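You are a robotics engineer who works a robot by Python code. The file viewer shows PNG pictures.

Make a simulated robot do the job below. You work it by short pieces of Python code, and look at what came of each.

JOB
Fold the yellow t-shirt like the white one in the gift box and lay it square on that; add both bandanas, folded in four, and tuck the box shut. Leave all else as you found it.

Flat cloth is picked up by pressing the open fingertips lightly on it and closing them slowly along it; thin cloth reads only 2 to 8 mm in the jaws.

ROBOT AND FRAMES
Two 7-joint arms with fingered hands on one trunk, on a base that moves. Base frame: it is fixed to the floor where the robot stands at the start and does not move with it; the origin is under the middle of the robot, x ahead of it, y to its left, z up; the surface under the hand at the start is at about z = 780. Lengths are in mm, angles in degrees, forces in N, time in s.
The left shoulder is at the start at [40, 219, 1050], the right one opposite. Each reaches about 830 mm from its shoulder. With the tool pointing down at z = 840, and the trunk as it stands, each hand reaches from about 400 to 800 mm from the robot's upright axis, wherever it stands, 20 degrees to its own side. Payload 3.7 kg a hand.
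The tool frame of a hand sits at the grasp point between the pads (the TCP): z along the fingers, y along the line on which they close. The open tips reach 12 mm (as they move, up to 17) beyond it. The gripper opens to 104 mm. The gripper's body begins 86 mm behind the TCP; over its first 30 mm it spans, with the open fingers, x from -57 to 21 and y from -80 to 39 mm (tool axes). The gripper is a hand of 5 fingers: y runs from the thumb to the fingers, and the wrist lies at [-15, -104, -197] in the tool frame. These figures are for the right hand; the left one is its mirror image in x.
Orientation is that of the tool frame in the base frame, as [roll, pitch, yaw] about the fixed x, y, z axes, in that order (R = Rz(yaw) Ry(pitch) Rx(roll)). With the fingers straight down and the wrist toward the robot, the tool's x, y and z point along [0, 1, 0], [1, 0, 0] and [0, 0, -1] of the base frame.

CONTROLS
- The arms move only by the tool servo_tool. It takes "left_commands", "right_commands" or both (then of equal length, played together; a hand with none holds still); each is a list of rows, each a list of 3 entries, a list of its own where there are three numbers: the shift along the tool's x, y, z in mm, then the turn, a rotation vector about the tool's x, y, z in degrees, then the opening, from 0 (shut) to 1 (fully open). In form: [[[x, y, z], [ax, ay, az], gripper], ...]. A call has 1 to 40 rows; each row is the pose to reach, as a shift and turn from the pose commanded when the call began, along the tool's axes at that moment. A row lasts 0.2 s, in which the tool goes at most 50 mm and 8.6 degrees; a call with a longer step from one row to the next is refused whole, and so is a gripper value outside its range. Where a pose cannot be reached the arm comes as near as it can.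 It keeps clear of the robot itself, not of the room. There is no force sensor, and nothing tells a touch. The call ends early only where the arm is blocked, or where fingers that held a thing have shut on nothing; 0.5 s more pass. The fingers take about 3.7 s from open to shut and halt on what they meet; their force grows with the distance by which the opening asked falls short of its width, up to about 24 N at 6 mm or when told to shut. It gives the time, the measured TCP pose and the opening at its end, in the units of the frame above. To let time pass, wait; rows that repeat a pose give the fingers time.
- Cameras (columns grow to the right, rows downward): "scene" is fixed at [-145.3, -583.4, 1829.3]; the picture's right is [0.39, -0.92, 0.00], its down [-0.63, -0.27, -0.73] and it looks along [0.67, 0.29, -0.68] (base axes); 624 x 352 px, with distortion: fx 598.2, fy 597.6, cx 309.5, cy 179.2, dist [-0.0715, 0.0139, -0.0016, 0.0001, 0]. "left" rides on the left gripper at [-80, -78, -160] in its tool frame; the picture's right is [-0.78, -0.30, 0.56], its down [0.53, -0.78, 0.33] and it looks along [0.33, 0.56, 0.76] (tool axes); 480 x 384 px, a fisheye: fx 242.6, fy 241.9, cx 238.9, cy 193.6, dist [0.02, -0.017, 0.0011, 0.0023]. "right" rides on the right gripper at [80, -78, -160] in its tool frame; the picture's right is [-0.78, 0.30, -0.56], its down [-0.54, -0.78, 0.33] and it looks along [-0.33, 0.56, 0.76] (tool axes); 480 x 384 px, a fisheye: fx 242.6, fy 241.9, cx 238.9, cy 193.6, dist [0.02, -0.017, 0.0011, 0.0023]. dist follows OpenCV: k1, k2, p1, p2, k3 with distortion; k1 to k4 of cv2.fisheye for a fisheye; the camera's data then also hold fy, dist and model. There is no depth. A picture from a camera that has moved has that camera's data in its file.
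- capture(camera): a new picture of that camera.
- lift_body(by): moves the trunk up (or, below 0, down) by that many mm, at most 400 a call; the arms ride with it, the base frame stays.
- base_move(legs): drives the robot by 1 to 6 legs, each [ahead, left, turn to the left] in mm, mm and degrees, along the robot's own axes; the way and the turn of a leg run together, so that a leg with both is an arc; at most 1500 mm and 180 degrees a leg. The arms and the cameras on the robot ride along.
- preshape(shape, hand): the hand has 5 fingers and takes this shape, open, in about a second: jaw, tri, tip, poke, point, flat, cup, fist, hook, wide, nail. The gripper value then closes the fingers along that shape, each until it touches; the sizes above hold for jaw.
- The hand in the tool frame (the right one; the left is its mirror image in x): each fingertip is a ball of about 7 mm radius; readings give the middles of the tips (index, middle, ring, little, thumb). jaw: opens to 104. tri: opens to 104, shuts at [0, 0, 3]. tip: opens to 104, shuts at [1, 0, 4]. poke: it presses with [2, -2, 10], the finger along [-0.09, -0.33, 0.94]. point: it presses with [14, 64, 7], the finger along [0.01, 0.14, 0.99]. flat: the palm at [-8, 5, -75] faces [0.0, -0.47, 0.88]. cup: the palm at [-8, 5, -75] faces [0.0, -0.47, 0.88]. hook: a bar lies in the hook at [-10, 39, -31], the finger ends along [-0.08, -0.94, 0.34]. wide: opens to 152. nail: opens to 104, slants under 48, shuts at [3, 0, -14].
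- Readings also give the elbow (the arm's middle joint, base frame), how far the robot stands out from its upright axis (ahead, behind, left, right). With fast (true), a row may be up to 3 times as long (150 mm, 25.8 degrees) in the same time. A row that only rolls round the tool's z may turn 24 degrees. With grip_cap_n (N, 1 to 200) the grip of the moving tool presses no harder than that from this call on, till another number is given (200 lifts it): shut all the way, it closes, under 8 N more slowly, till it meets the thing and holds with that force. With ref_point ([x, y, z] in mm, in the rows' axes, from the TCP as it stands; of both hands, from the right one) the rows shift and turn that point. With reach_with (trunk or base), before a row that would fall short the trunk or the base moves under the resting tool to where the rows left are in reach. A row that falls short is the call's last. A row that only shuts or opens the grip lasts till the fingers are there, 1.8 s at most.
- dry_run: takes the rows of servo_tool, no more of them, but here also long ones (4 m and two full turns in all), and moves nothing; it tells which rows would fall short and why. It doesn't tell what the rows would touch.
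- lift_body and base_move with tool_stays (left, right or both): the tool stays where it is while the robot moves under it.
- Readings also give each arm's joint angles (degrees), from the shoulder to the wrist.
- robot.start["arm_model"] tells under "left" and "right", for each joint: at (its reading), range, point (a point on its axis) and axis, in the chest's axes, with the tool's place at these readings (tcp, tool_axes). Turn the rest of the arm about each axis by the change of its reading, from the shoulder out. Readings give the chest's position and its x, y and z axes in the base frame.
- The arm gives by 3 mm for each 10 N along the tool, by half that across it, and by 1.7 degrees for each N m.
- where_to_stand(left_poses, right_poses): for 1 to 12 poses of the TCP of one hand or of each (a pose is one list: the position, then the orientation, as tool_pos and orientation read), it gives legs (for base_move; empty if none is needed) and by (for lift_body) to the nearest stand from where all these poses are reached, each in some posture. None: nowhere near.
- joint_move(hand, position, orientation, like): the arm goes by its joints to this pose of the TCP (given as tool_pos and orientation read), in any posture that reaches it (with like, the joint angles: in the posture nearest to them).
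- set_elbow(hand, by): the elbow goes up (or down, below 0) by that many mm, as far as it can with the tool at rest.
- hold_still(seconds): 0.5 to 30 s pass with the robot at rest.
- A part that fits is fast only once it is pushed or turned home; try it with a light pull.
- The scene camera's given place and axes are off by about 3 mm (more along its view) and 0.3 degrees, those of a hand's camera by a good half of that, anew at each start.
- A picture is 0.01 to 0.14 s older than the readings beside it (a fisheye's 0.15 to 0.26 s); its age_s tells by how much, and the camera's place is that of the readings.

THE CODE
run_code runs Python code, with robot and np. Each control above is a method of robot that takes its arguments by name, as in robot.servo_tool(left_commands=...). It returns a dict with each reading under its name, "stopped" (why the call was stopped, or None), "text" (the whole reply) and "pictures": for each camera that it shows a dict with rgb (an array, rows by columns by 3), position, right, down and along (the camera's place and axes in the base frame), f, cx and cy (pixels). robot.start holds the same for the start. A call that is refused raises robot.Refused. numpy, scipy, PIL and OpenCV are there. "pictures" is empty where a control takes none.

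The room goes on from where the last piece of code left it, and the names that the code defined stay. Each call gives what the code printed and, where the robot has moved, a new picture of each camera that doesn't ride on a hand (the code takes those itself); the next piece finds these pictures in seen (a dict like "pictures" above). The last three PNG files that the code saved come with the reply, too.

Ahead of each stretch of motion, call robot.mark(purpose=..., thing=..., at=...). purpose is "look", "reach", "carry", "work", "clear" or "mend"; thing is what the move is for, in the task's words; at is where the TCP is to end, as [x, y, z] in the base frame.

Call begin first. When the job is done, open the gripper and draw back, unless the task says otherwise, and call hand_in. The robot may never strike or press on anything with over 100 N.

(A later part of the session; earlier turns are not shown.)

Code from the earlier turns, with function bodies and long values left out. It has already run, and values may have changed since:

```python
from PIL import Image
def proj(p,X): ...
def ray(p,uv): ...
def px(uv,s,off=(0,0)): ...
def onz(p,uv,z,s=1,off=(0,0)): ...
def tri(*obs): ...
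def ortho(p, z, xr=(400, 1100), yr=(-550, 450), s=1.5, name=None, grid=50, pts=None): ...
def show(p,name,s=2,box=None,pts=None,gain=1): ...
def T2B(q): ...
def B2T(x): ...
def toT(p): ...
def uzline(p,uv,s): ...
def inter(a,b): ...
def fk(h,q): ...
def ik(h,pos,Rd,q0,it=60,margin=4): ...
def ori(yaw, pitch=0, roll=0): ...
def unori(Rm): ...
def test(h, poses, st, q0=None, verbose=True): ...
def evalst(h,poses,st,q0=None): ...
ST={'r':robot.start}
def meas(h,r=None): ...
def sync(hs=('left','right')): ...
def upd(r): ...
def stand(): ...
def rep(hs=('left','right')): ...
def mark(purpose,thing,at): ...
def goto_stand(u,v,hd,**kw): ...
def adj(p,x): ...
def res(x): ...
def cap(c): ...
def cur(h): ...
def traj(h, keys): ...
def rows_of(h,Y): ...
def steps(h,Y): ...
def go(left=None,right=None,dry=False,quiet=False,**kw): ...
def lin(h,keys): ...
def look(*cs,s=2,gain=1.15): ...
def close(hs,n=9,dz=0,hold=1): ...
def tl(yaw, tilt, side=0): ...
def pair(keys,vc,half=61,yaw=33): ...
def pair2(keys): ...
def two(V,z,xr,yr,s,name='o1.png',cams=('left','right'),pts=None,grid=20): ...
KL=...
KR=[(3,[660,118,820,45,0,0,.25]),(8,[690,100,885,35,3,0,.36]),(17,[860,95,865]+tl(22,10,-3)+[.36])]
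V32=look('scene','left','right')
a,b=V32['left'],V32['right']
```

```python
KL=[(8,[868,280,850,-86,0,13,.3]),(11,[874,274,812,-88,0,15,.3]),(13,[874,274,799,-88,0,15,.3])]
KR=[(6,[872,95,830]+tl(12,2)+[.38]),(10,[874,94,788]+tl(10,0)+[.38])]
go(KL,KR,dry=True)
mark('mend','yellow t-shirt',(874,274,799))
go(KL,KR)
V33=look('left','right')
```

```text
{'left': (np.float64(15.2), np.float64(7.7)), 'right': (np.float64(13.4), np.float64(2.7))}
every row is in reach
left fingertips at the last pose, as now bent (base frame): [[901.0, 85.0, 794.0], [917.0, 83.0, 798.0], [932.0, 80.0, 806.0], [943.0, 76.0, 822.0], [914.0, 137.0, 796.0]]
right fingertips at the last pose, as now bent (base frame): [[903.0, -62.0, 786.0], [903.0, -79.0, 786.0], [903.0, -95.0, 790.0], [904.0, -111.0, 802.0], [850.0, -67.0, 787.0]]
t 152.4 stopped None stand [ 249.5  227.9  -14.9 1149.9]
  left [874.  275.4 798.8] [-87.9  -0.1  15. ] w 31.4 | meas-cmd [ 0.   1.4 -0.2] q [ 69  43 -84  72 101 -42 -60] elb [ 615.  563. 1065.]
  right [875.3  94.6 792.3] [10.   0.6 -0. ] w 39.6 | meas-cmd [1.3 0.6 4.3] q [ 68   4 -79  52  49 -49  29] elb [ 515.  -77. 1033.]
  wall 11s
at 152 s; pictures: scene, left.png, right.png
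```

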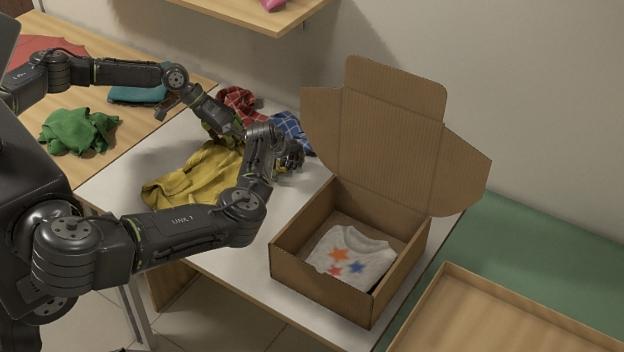

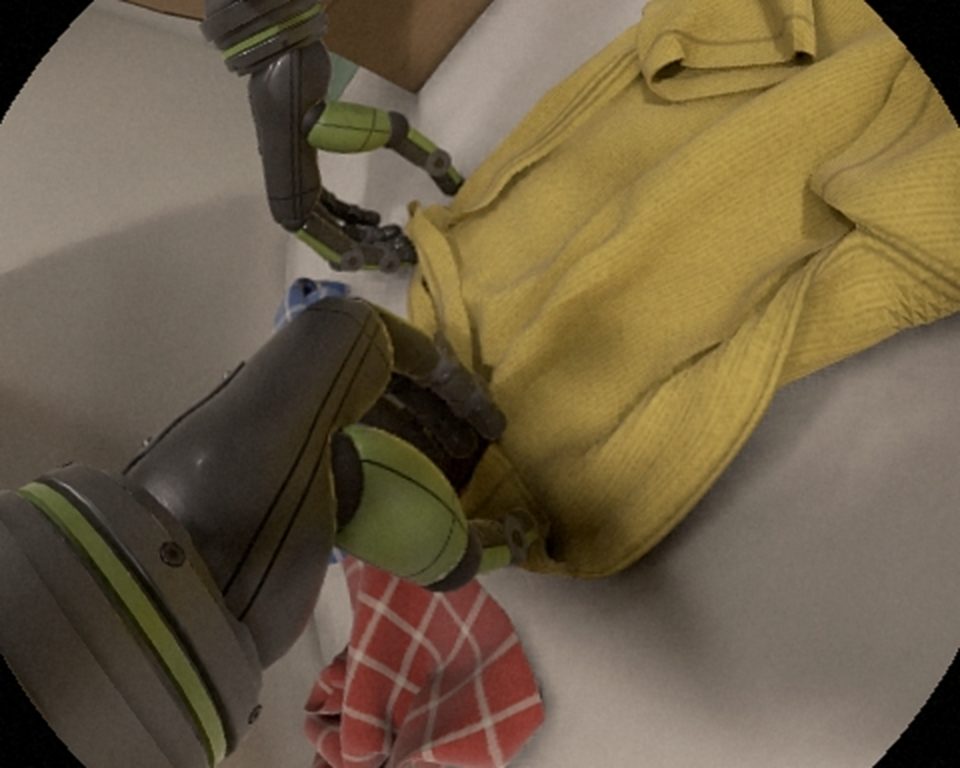

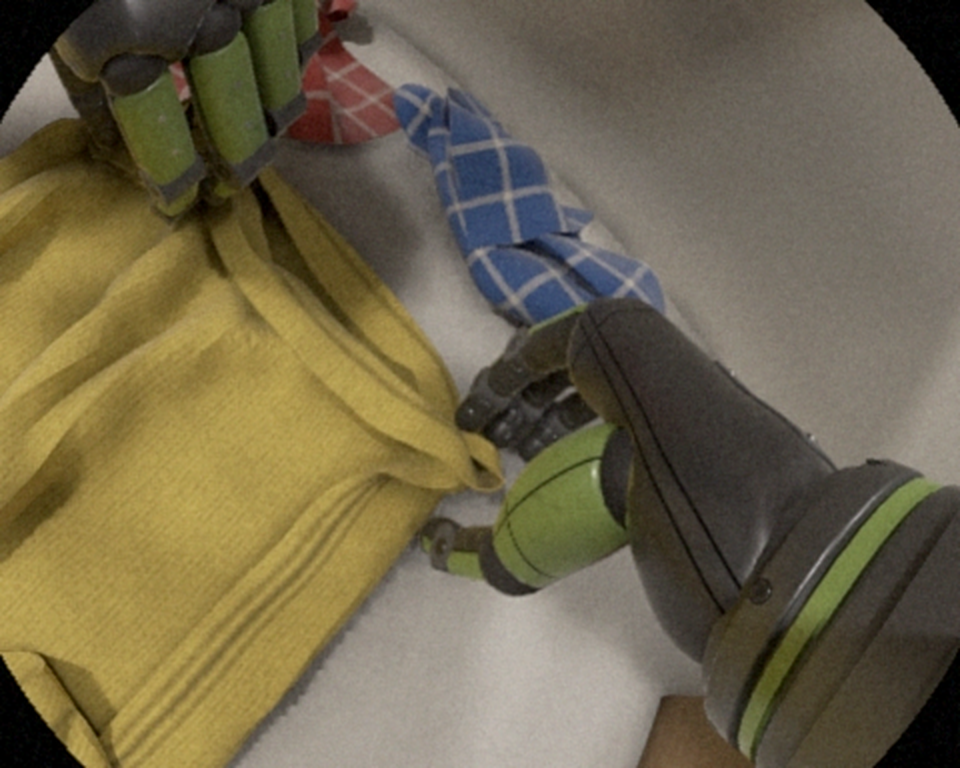

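```python
close(['left','right'],n=8)
V34=look('left','right')
```

```text
t 155.0 stopped None stand [ 249.5  227.9  -14.9 1149.9]
  left [874.  275.4 798.9] [-87.9  -0.1  14.9] w 3.3 | meas-cmd [ 0.   1.4 -0.1] q [ 69  43 -84  73 101 -42 -60] elb [ 615.  563. 1065.]
  right [875.4  94.4 792.5] [10.   0.7  0.1] w 9.2 | meas-cmd [1.4 0.4 4.5] q [ 68   4 -79  52  49 -49  29] elb [ 515.  -78. 1033.]
  wall 21s
left [[-1.6, 9.8, 3.8], [10.8, 5.2, 1.6], [27.5, 3.1, 0.1], [43.4, 4.8, -11.7], [1.3, 2.8, -2.0]]
right [[7.3, 12.7, 4.0], [-11.2, 11.1, 3.2], [-26.5, 7.2, 0.4], [-41.9, 8.8, -11.6], [2.2, -2.7, -1.1]]
at 155 s; pictures: scene, left.png, right.png
```

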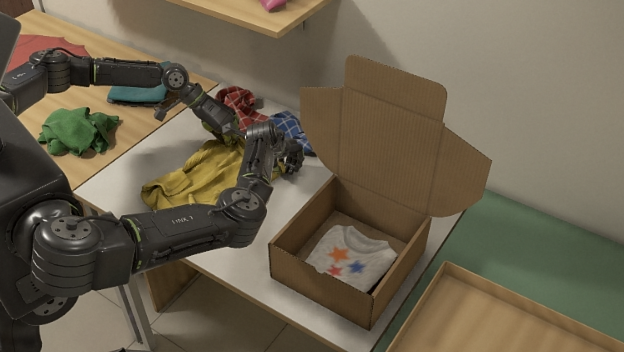

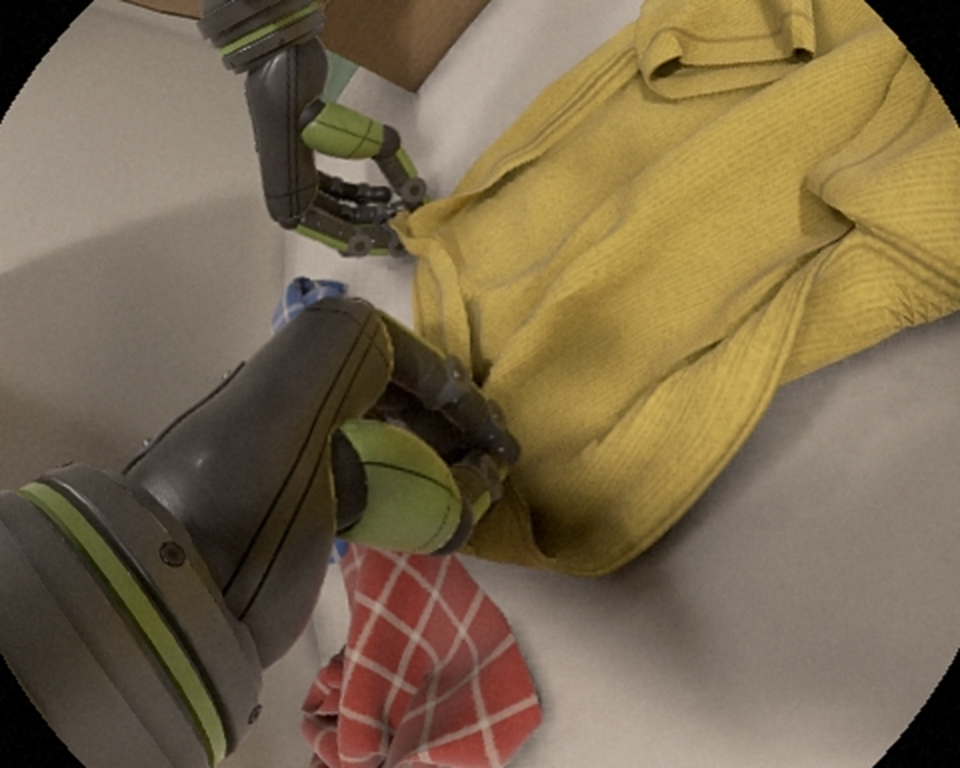

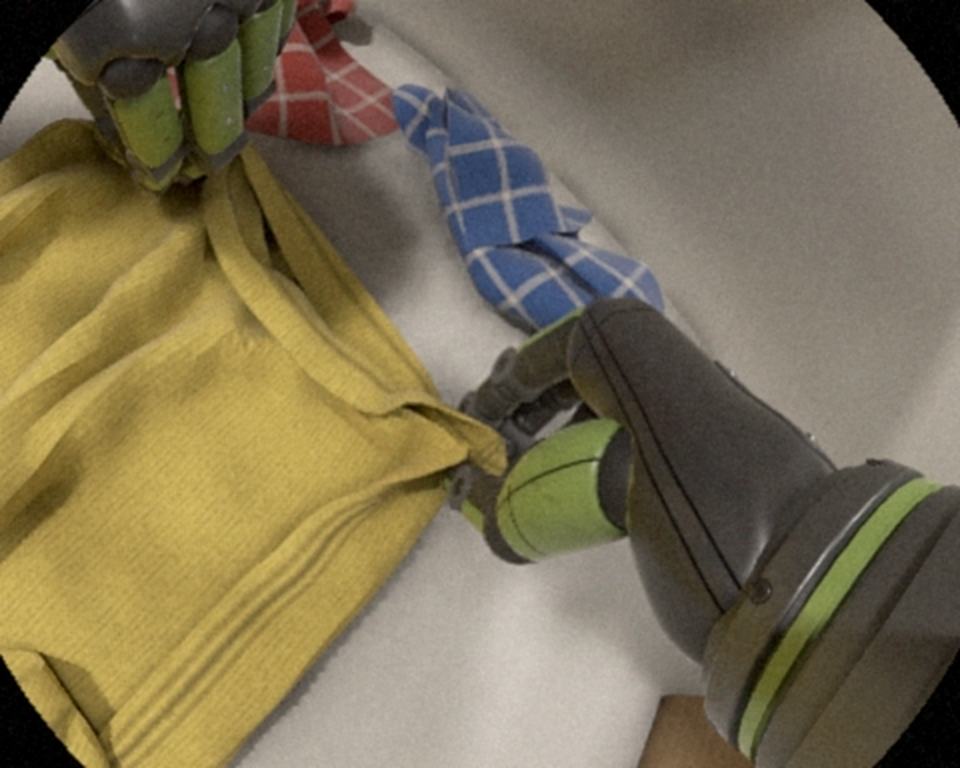

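```python
V=look('scene','left','right')
rep()
```

```text
t 155.0 stopped None stand [ 249.5  227.9  -14.9 1149.9]
  left [874.  275.4 798.9] [-87.9  -0.1  14.9] w 3.3 | meas-cmd [ 0.   1.4 -0.1] q [ 69  43 -84  73 101 -42 -60] elb [ 615.  563. 1065.]
  right [875.4  94.4 792.5] [10.   0.7  0.1] w 9.2 | meas-cmd [1.4 0.4 4.5] q [ 68   4 -79  52  49 -49  29] elb [ 515.  -78. 1033.]
at 155 s; pictures: scene_z.png, left.png, right.png
```

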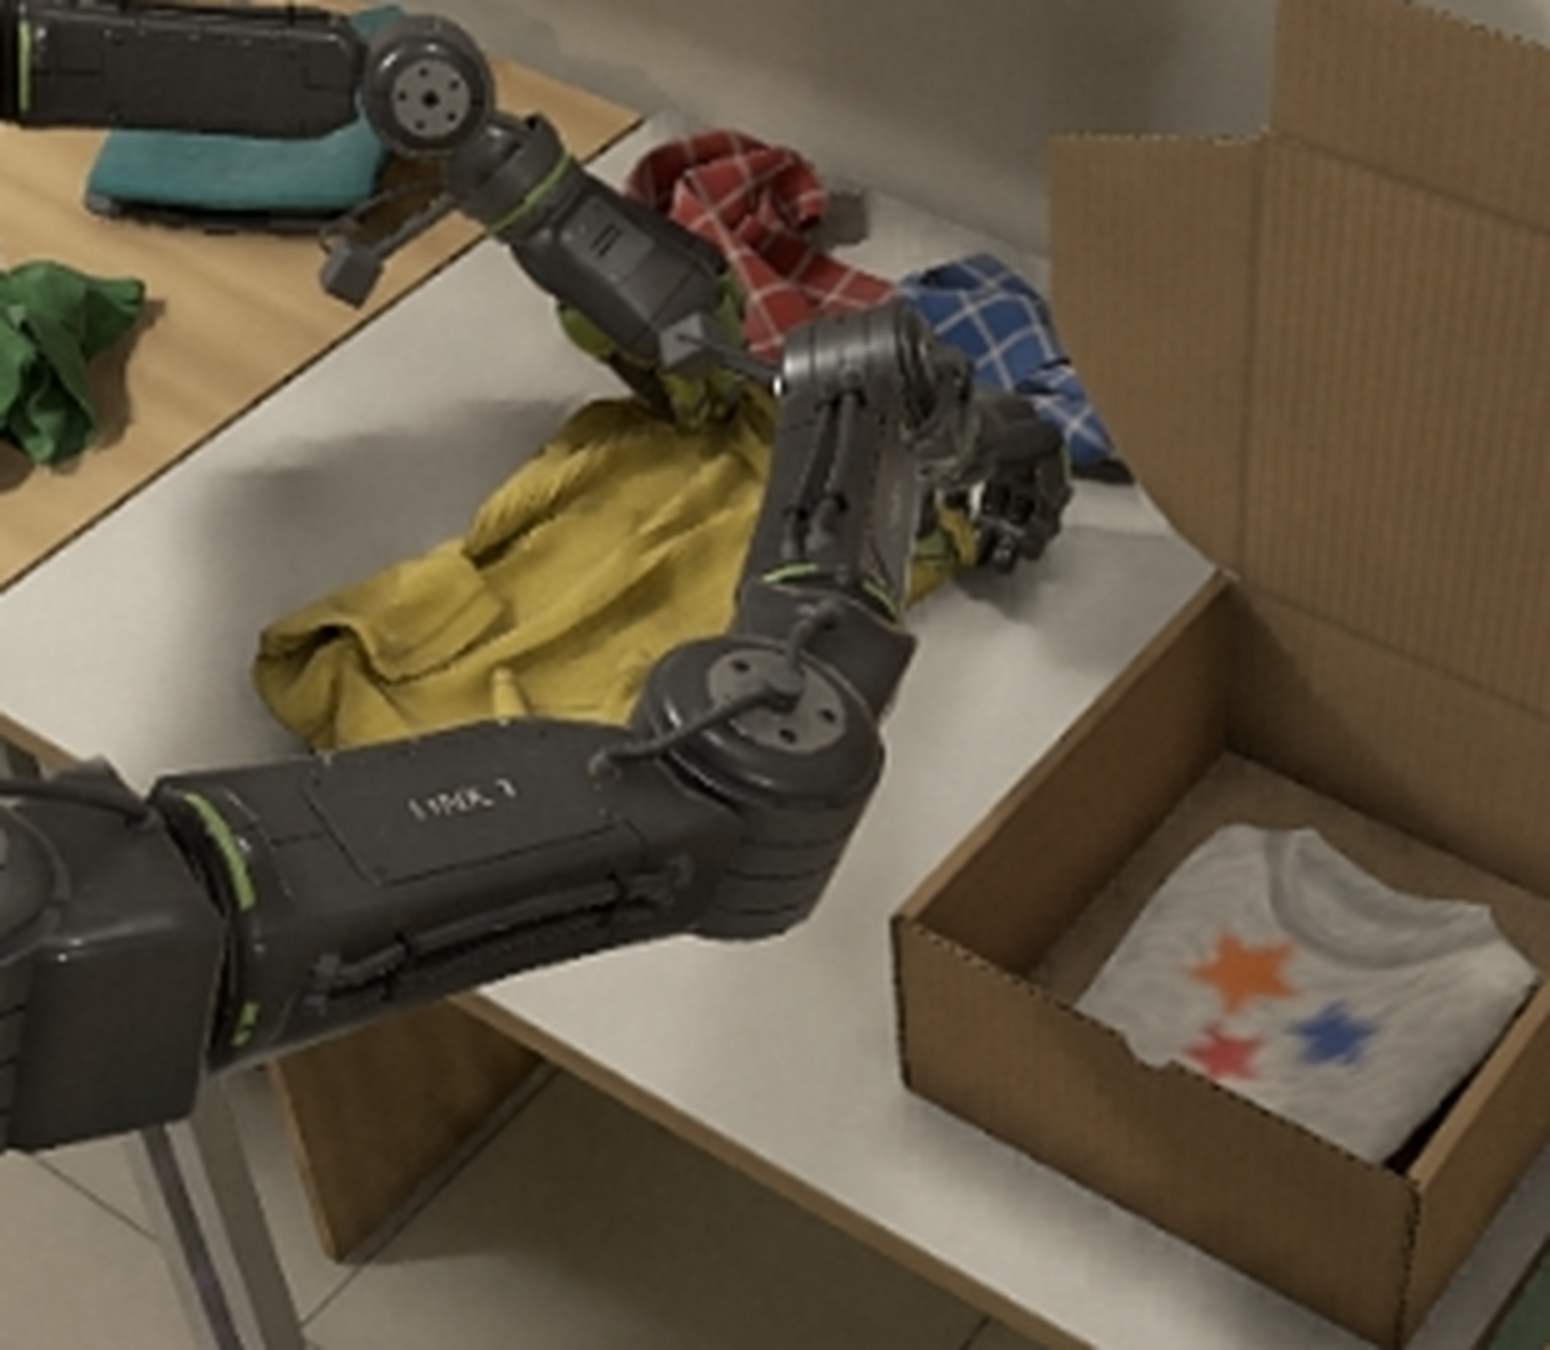

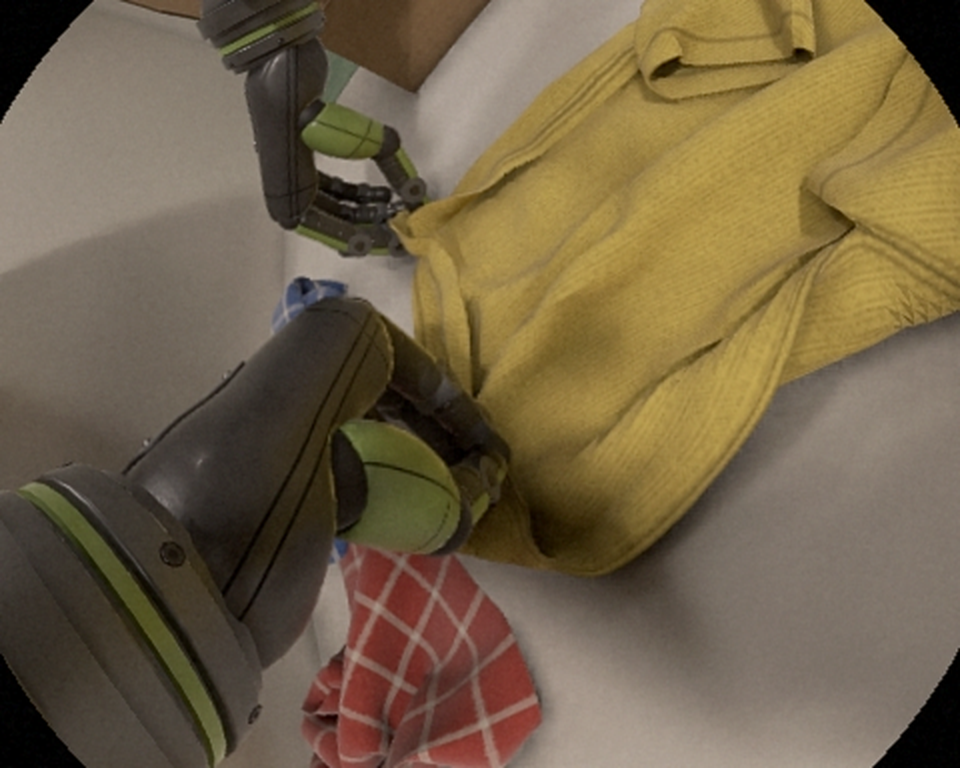

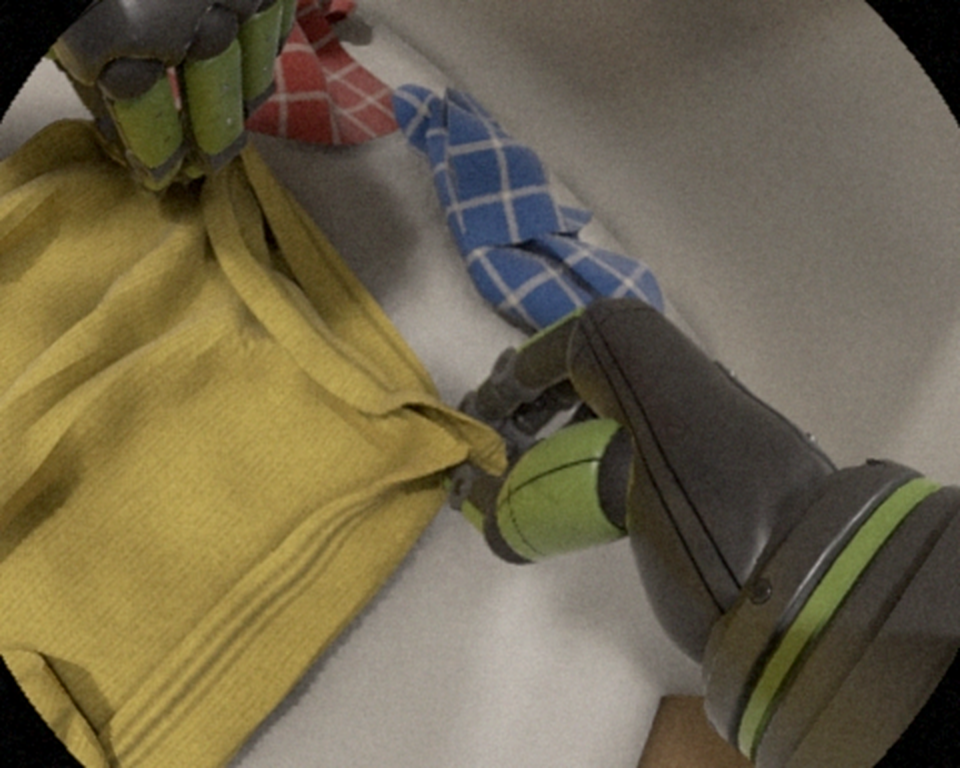

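```python
mark('work','yellow t-shirt',[840,320,890])
r=go(left=[(2,[872,278,825,-85,0,14,0]),(7,[835,318,890,-55,0,5,0])],right=[(2,[872,95,820,10,0,0,0]),(7,[835,100,890,10,0,0,0])])
V=look('scene','left','right')
```

```text
t 157.2 stopped None stand [ 249.5  227.9  -14.9 1149.6]
  left [835.8 319.  890. ] [-54.9   0.1   5.2] w 0.7 | meas-cmd [0.8 1.  0. ] q [ 82  58 -90  98  79 -46   1] elb [ 585.  628. 1124.]
  right [835.2  98.8 891.2] [ 9.9  0.5 -0.1] w 5.9 | meas-cmd [ 0.2 -1.2  1.2] q [ 74  13 -77  76  50 -64  39] elb [ 510. -127. 1071.]
  wall 17s
at 157 s; pictures: scene, scene_z.png, left.png, right.png
```

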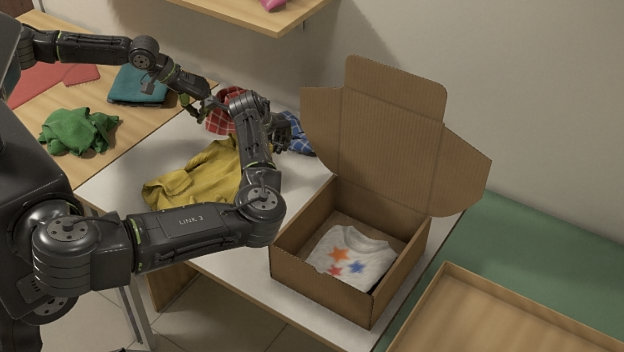

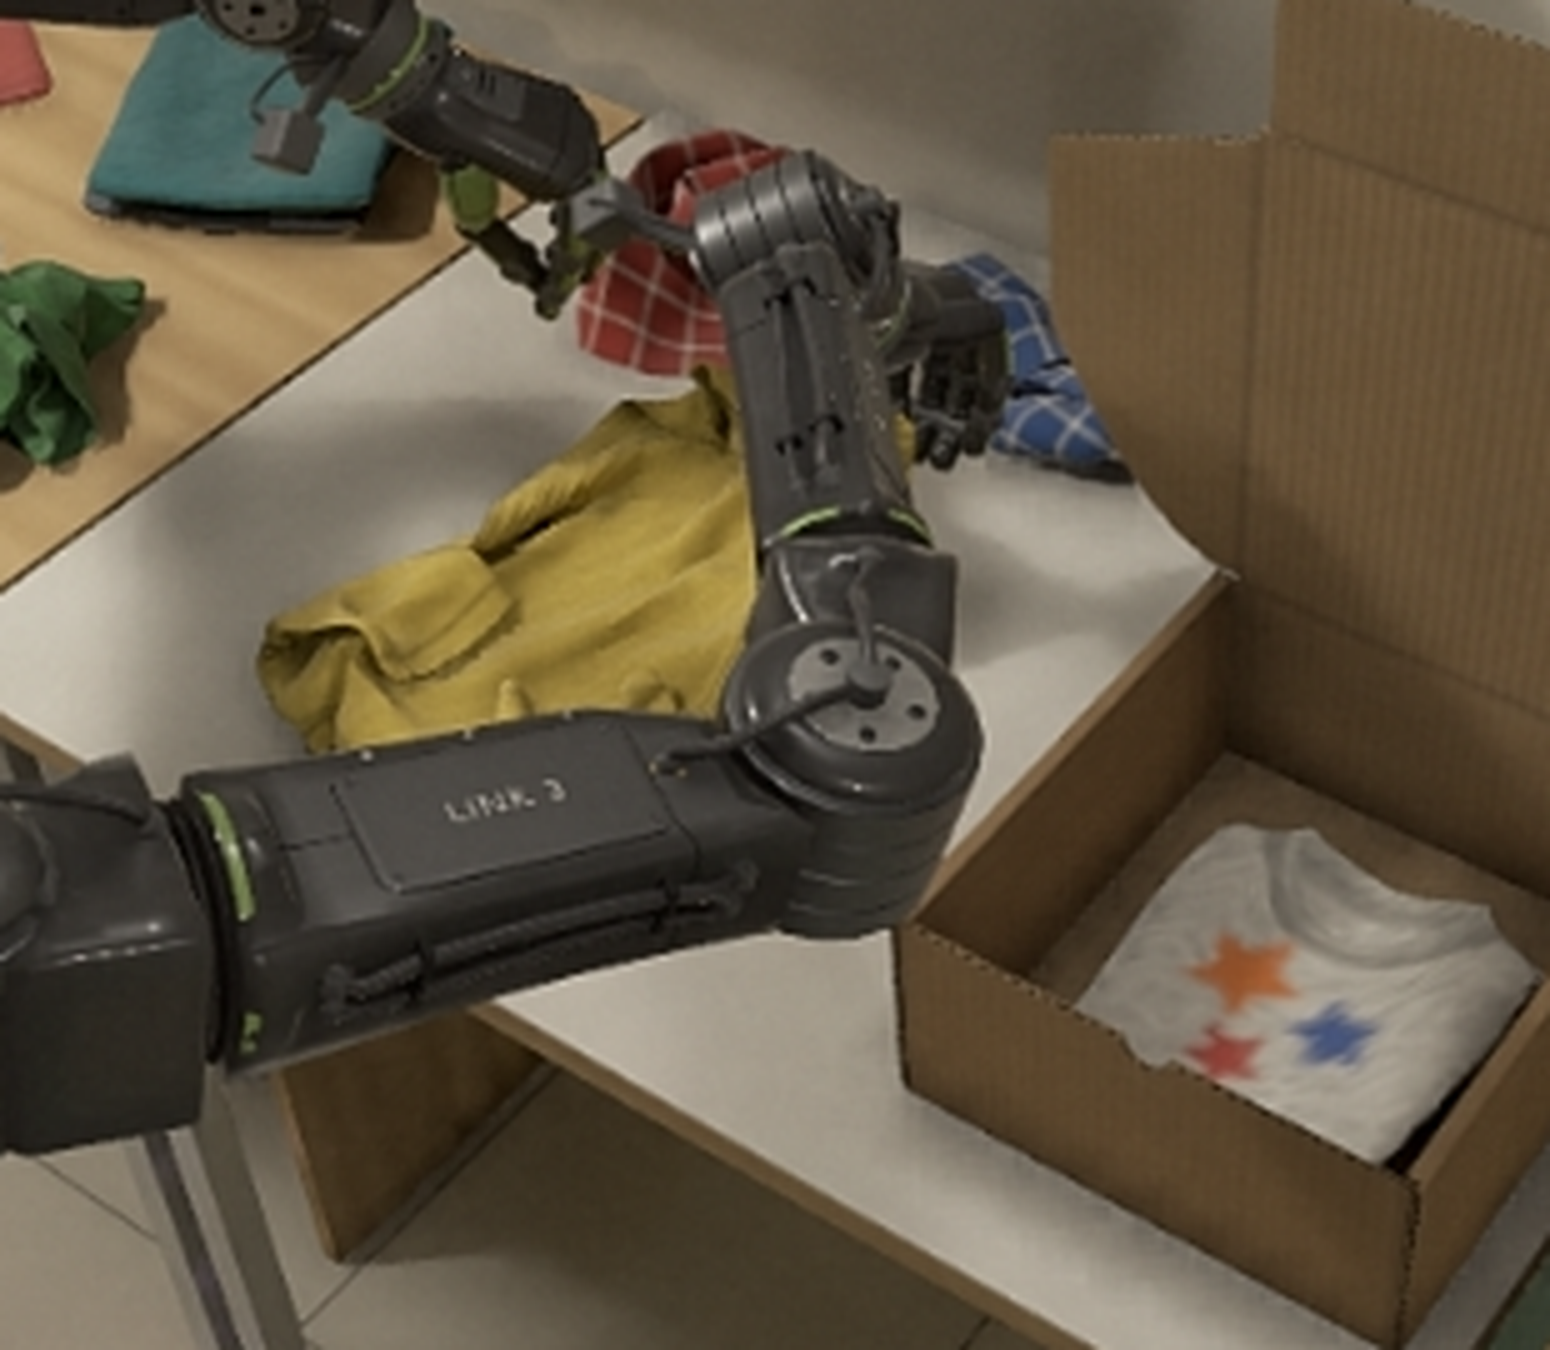

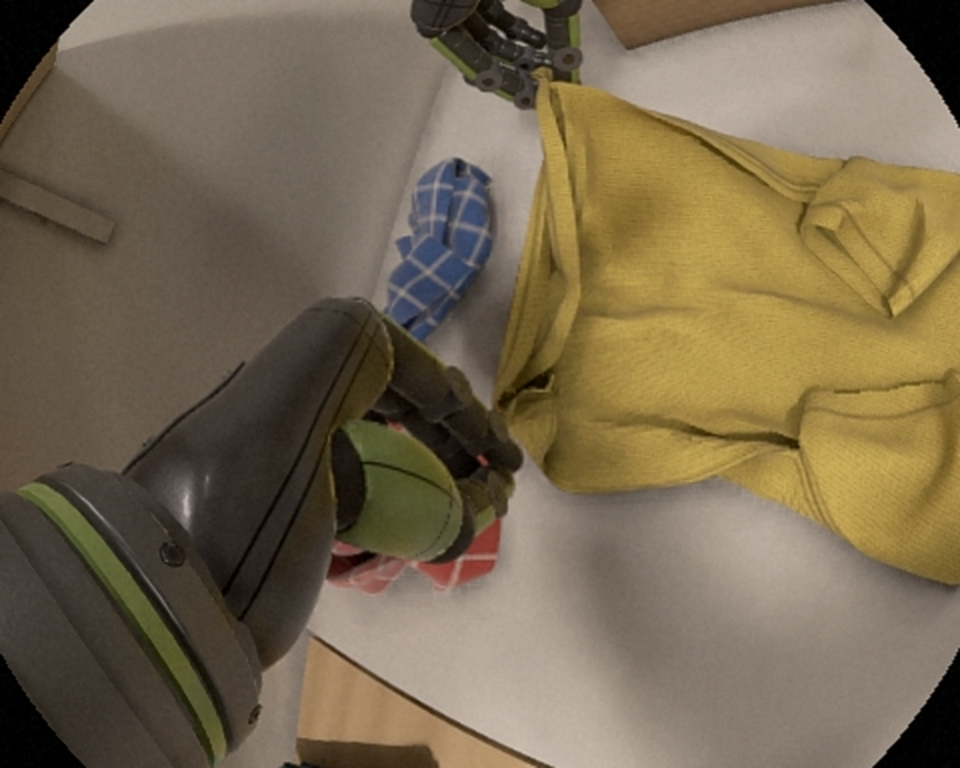

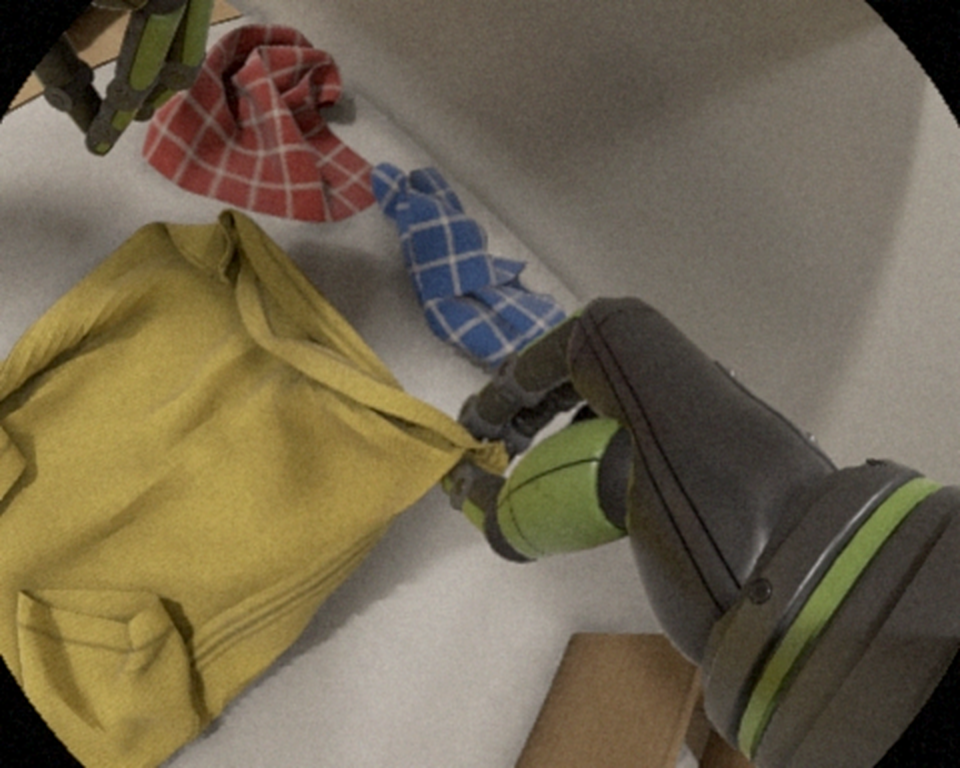

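```python
two(V,795,(740,940),(200,400),4)
show(V['right'],'a.png',8,(50,85,170,185),gain=1.3)
show(V['left'],'b.png',8,(225,150,345,260),gain=1.3)
```

```text
at 157 s; pictures: o1.png, a.png, b.png
```

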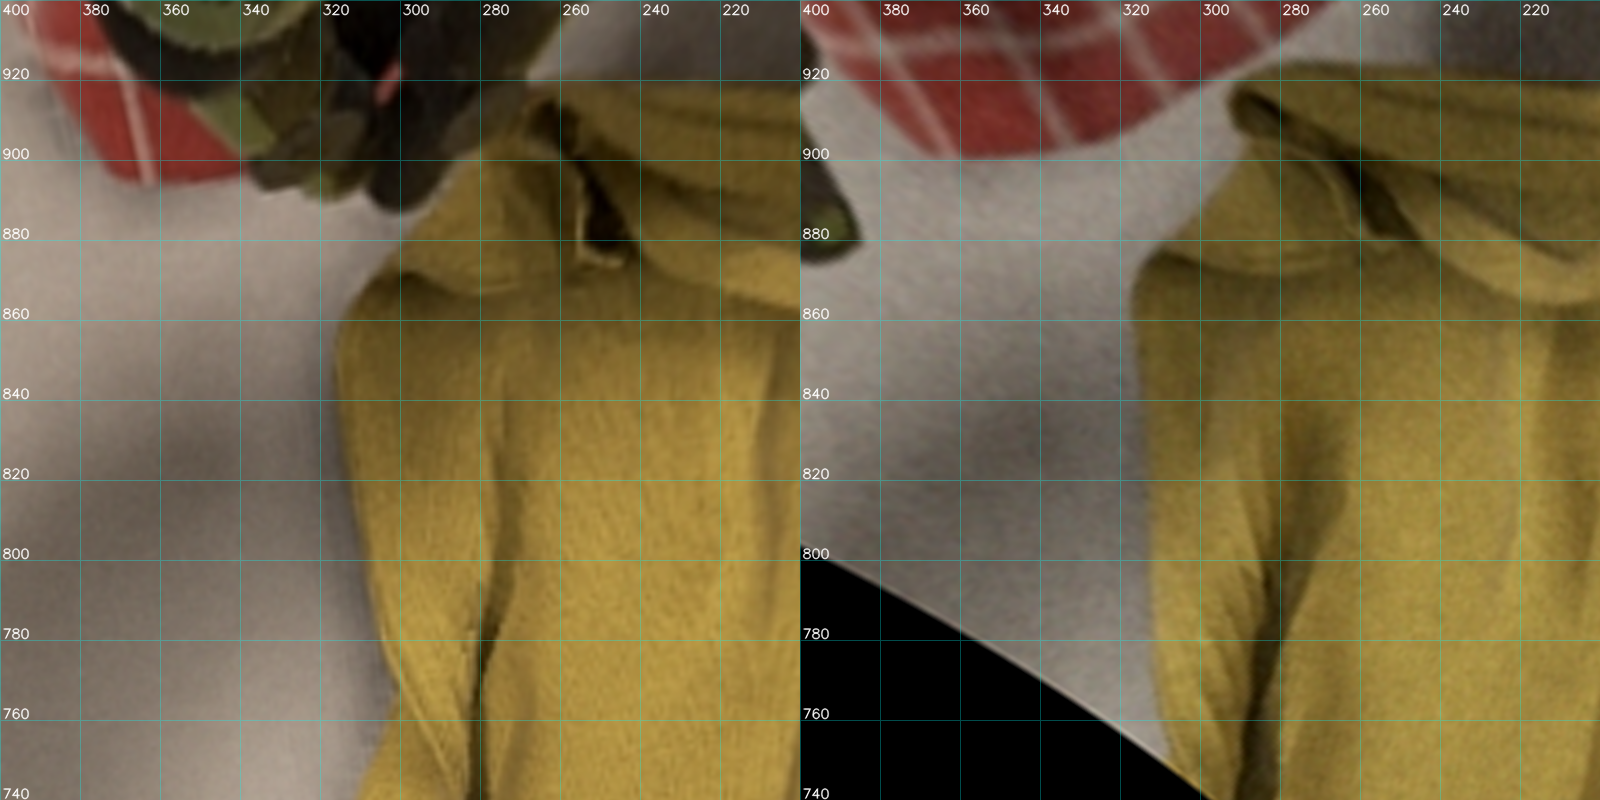

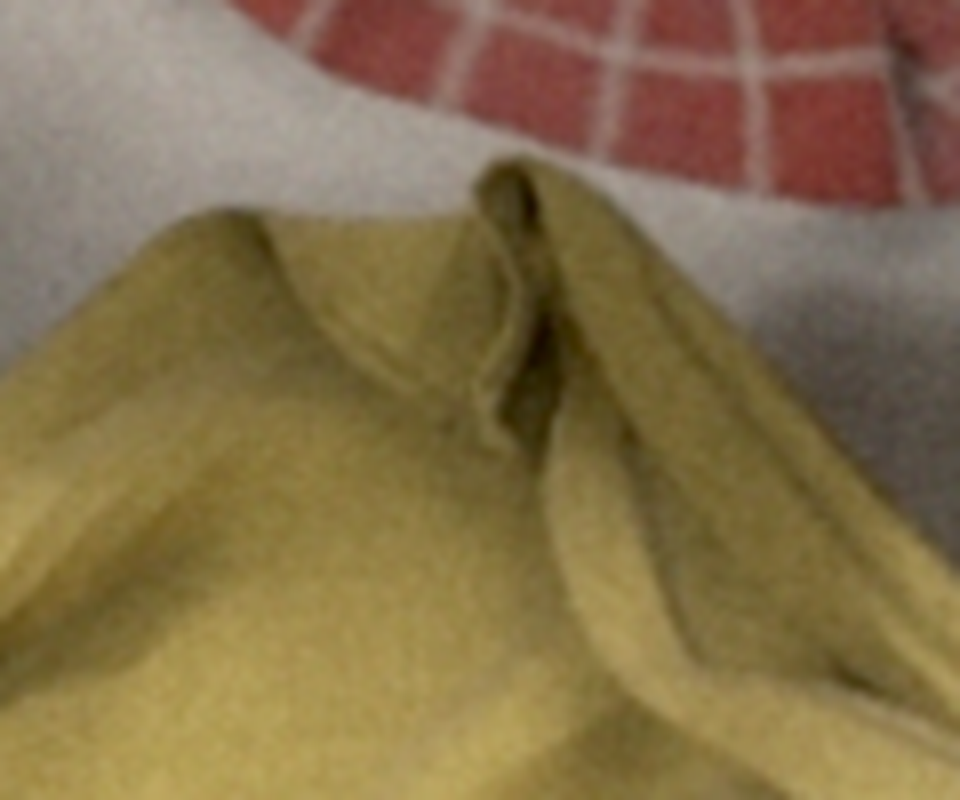

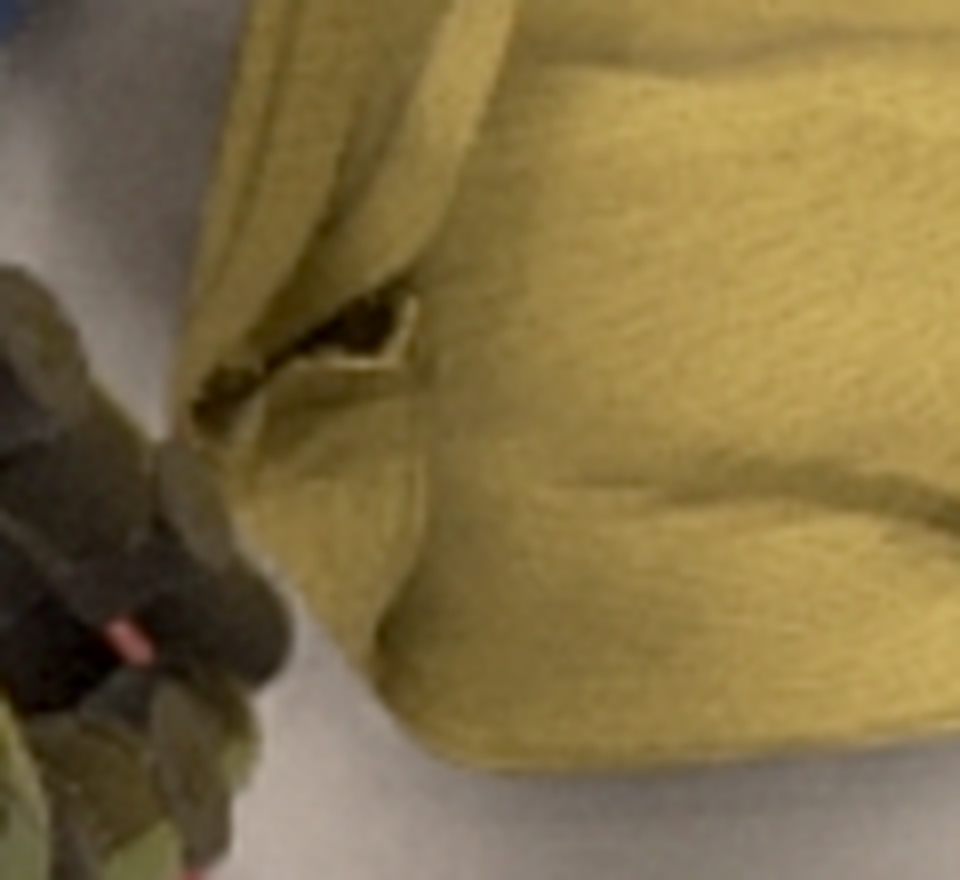

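```python
L,Rr=V['left'],V['right']
oL=(225,150);oR=(50,85)
for nm,a,b in [('corner',(412,300),(515,445)),('kink',(400,362),(480,395)),('mid',(275,365),(515,290)),('tip',(195,410),(505,175)),('foldL',(380,645),(250,215)),('side',(425,520),(340,345))]:
    print(nm,tri((L,a,8,oL),(Rr,b,8,oR)))
Image.fromarray(np.vstack([np.hstack([ortho(V[c],z,(840,940),(220,340),6,grid=10) for c in ('left','right')]) for z in (790,805)])).save('o1.png')
print(ST['r']['left_fingertips'])
```

```text
corner (array([872.9, 247.5, 802.7]), [3.0, 3.0])
kink (array([874.5, 257.2, 802.1]), [3.5, 3.5])
mid (array([884.6, 261.8, 816.9]), [1.6, 1.6])
tip (array([888.9, 272.1, 829.1]), [2.0, 2.0])
foldL (array([866.2, 301.4, 808.2]), [3.1, 3.1])
side (array([868.4, 280.5, 796.4]), [2.5, 2.5])
[[-10.3, 1.1, 2.6], [11.1, 4.8, 3.5], [27.5, 3.1, 0.1], [42.0, 6.1, -11.7], [-0.4, 2.0, -2.1]]
at 157 s; pictures: o1.png
```

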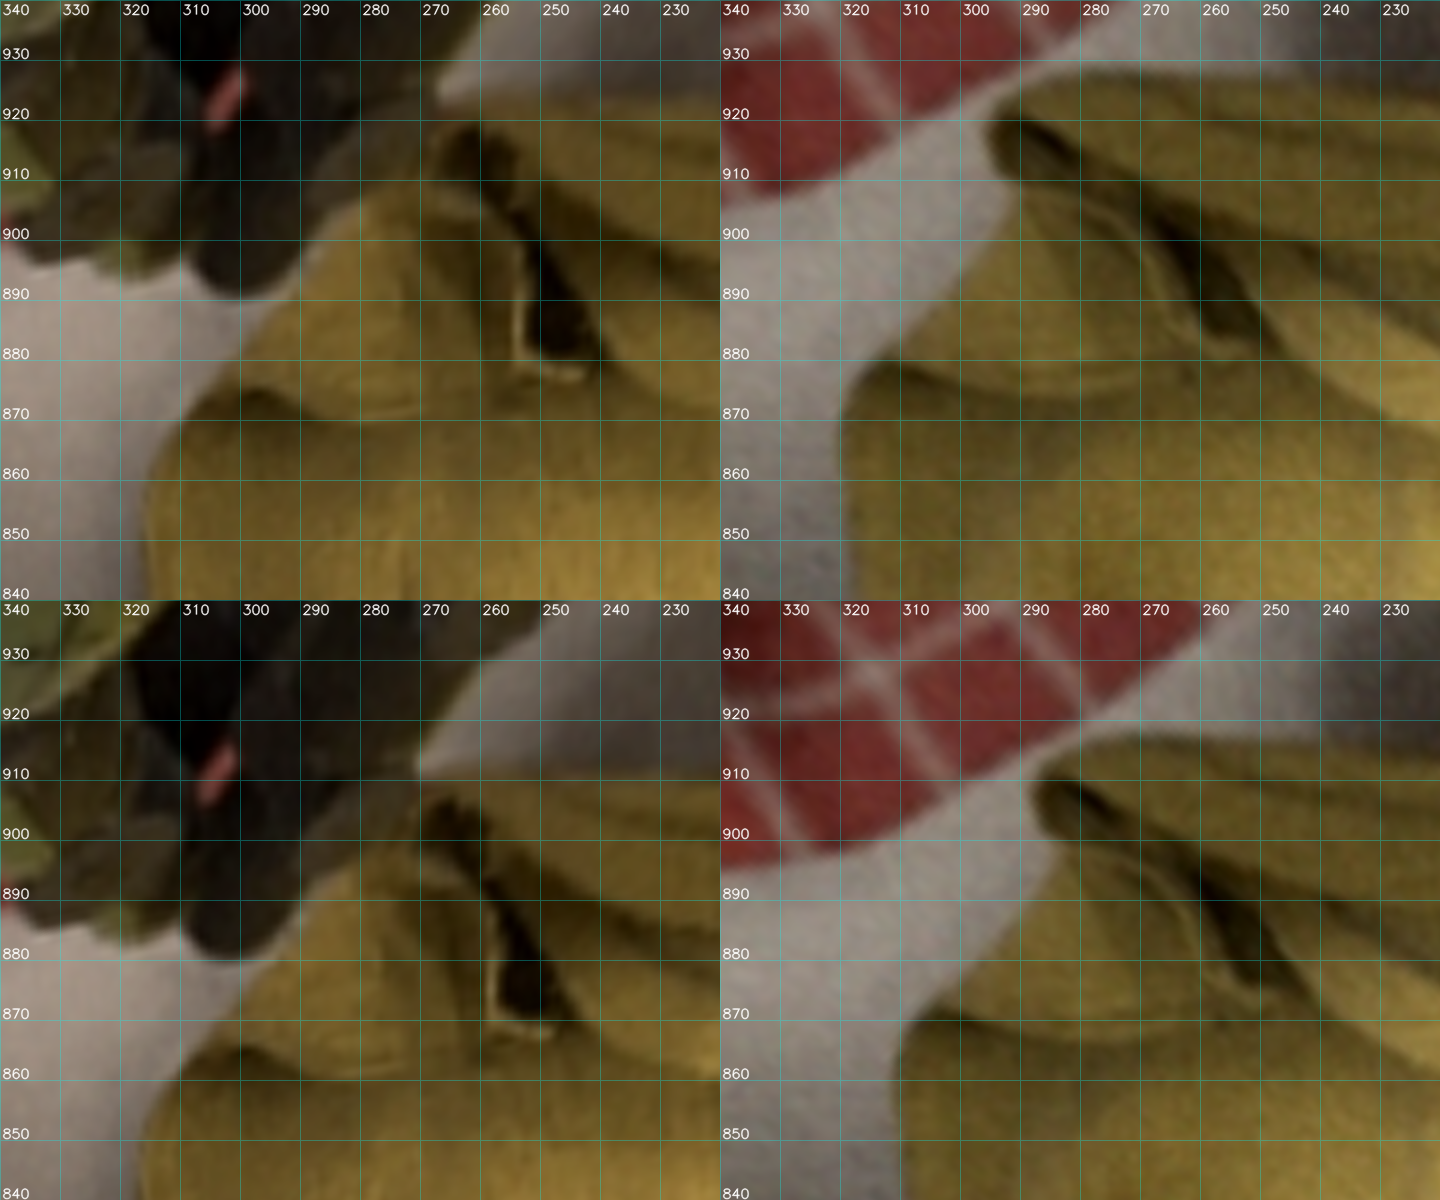

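```python
mark('mend','yellow t-shirt',[830,115,1000])
r=go(left=[(6,[830,330,890,-45,0,0,0.45])],right=[(6,[830,115,1000,10,0,0,0])])
V=look('left','right')
two(V,830,(740,940),(160,360),4)
```

```text
t 158.9 stopped None stand [ 249.5  227.9  -14.9 1149.4]
  left [830.1 331.2 889.4] [-45.1  -0.1   0. ] w 45.5 | meas-cmd [ 0.1  1.2 -0.6] q [ 81  60 -89  99  77 -47  12] elb [ 576.  639. 1123.]
  right [ 829.2  114.1 1001.1] [10.   0.5 -0.1] w 5.9 | meas-cmd [-0.8 -0.9  1.1] q [ 85  12 -73  77  58 -75  39] elb [ 523. -121. 1129.]
  wall 14s
at 159 s; pictures: scene, left.png, right.png, o1.png
```

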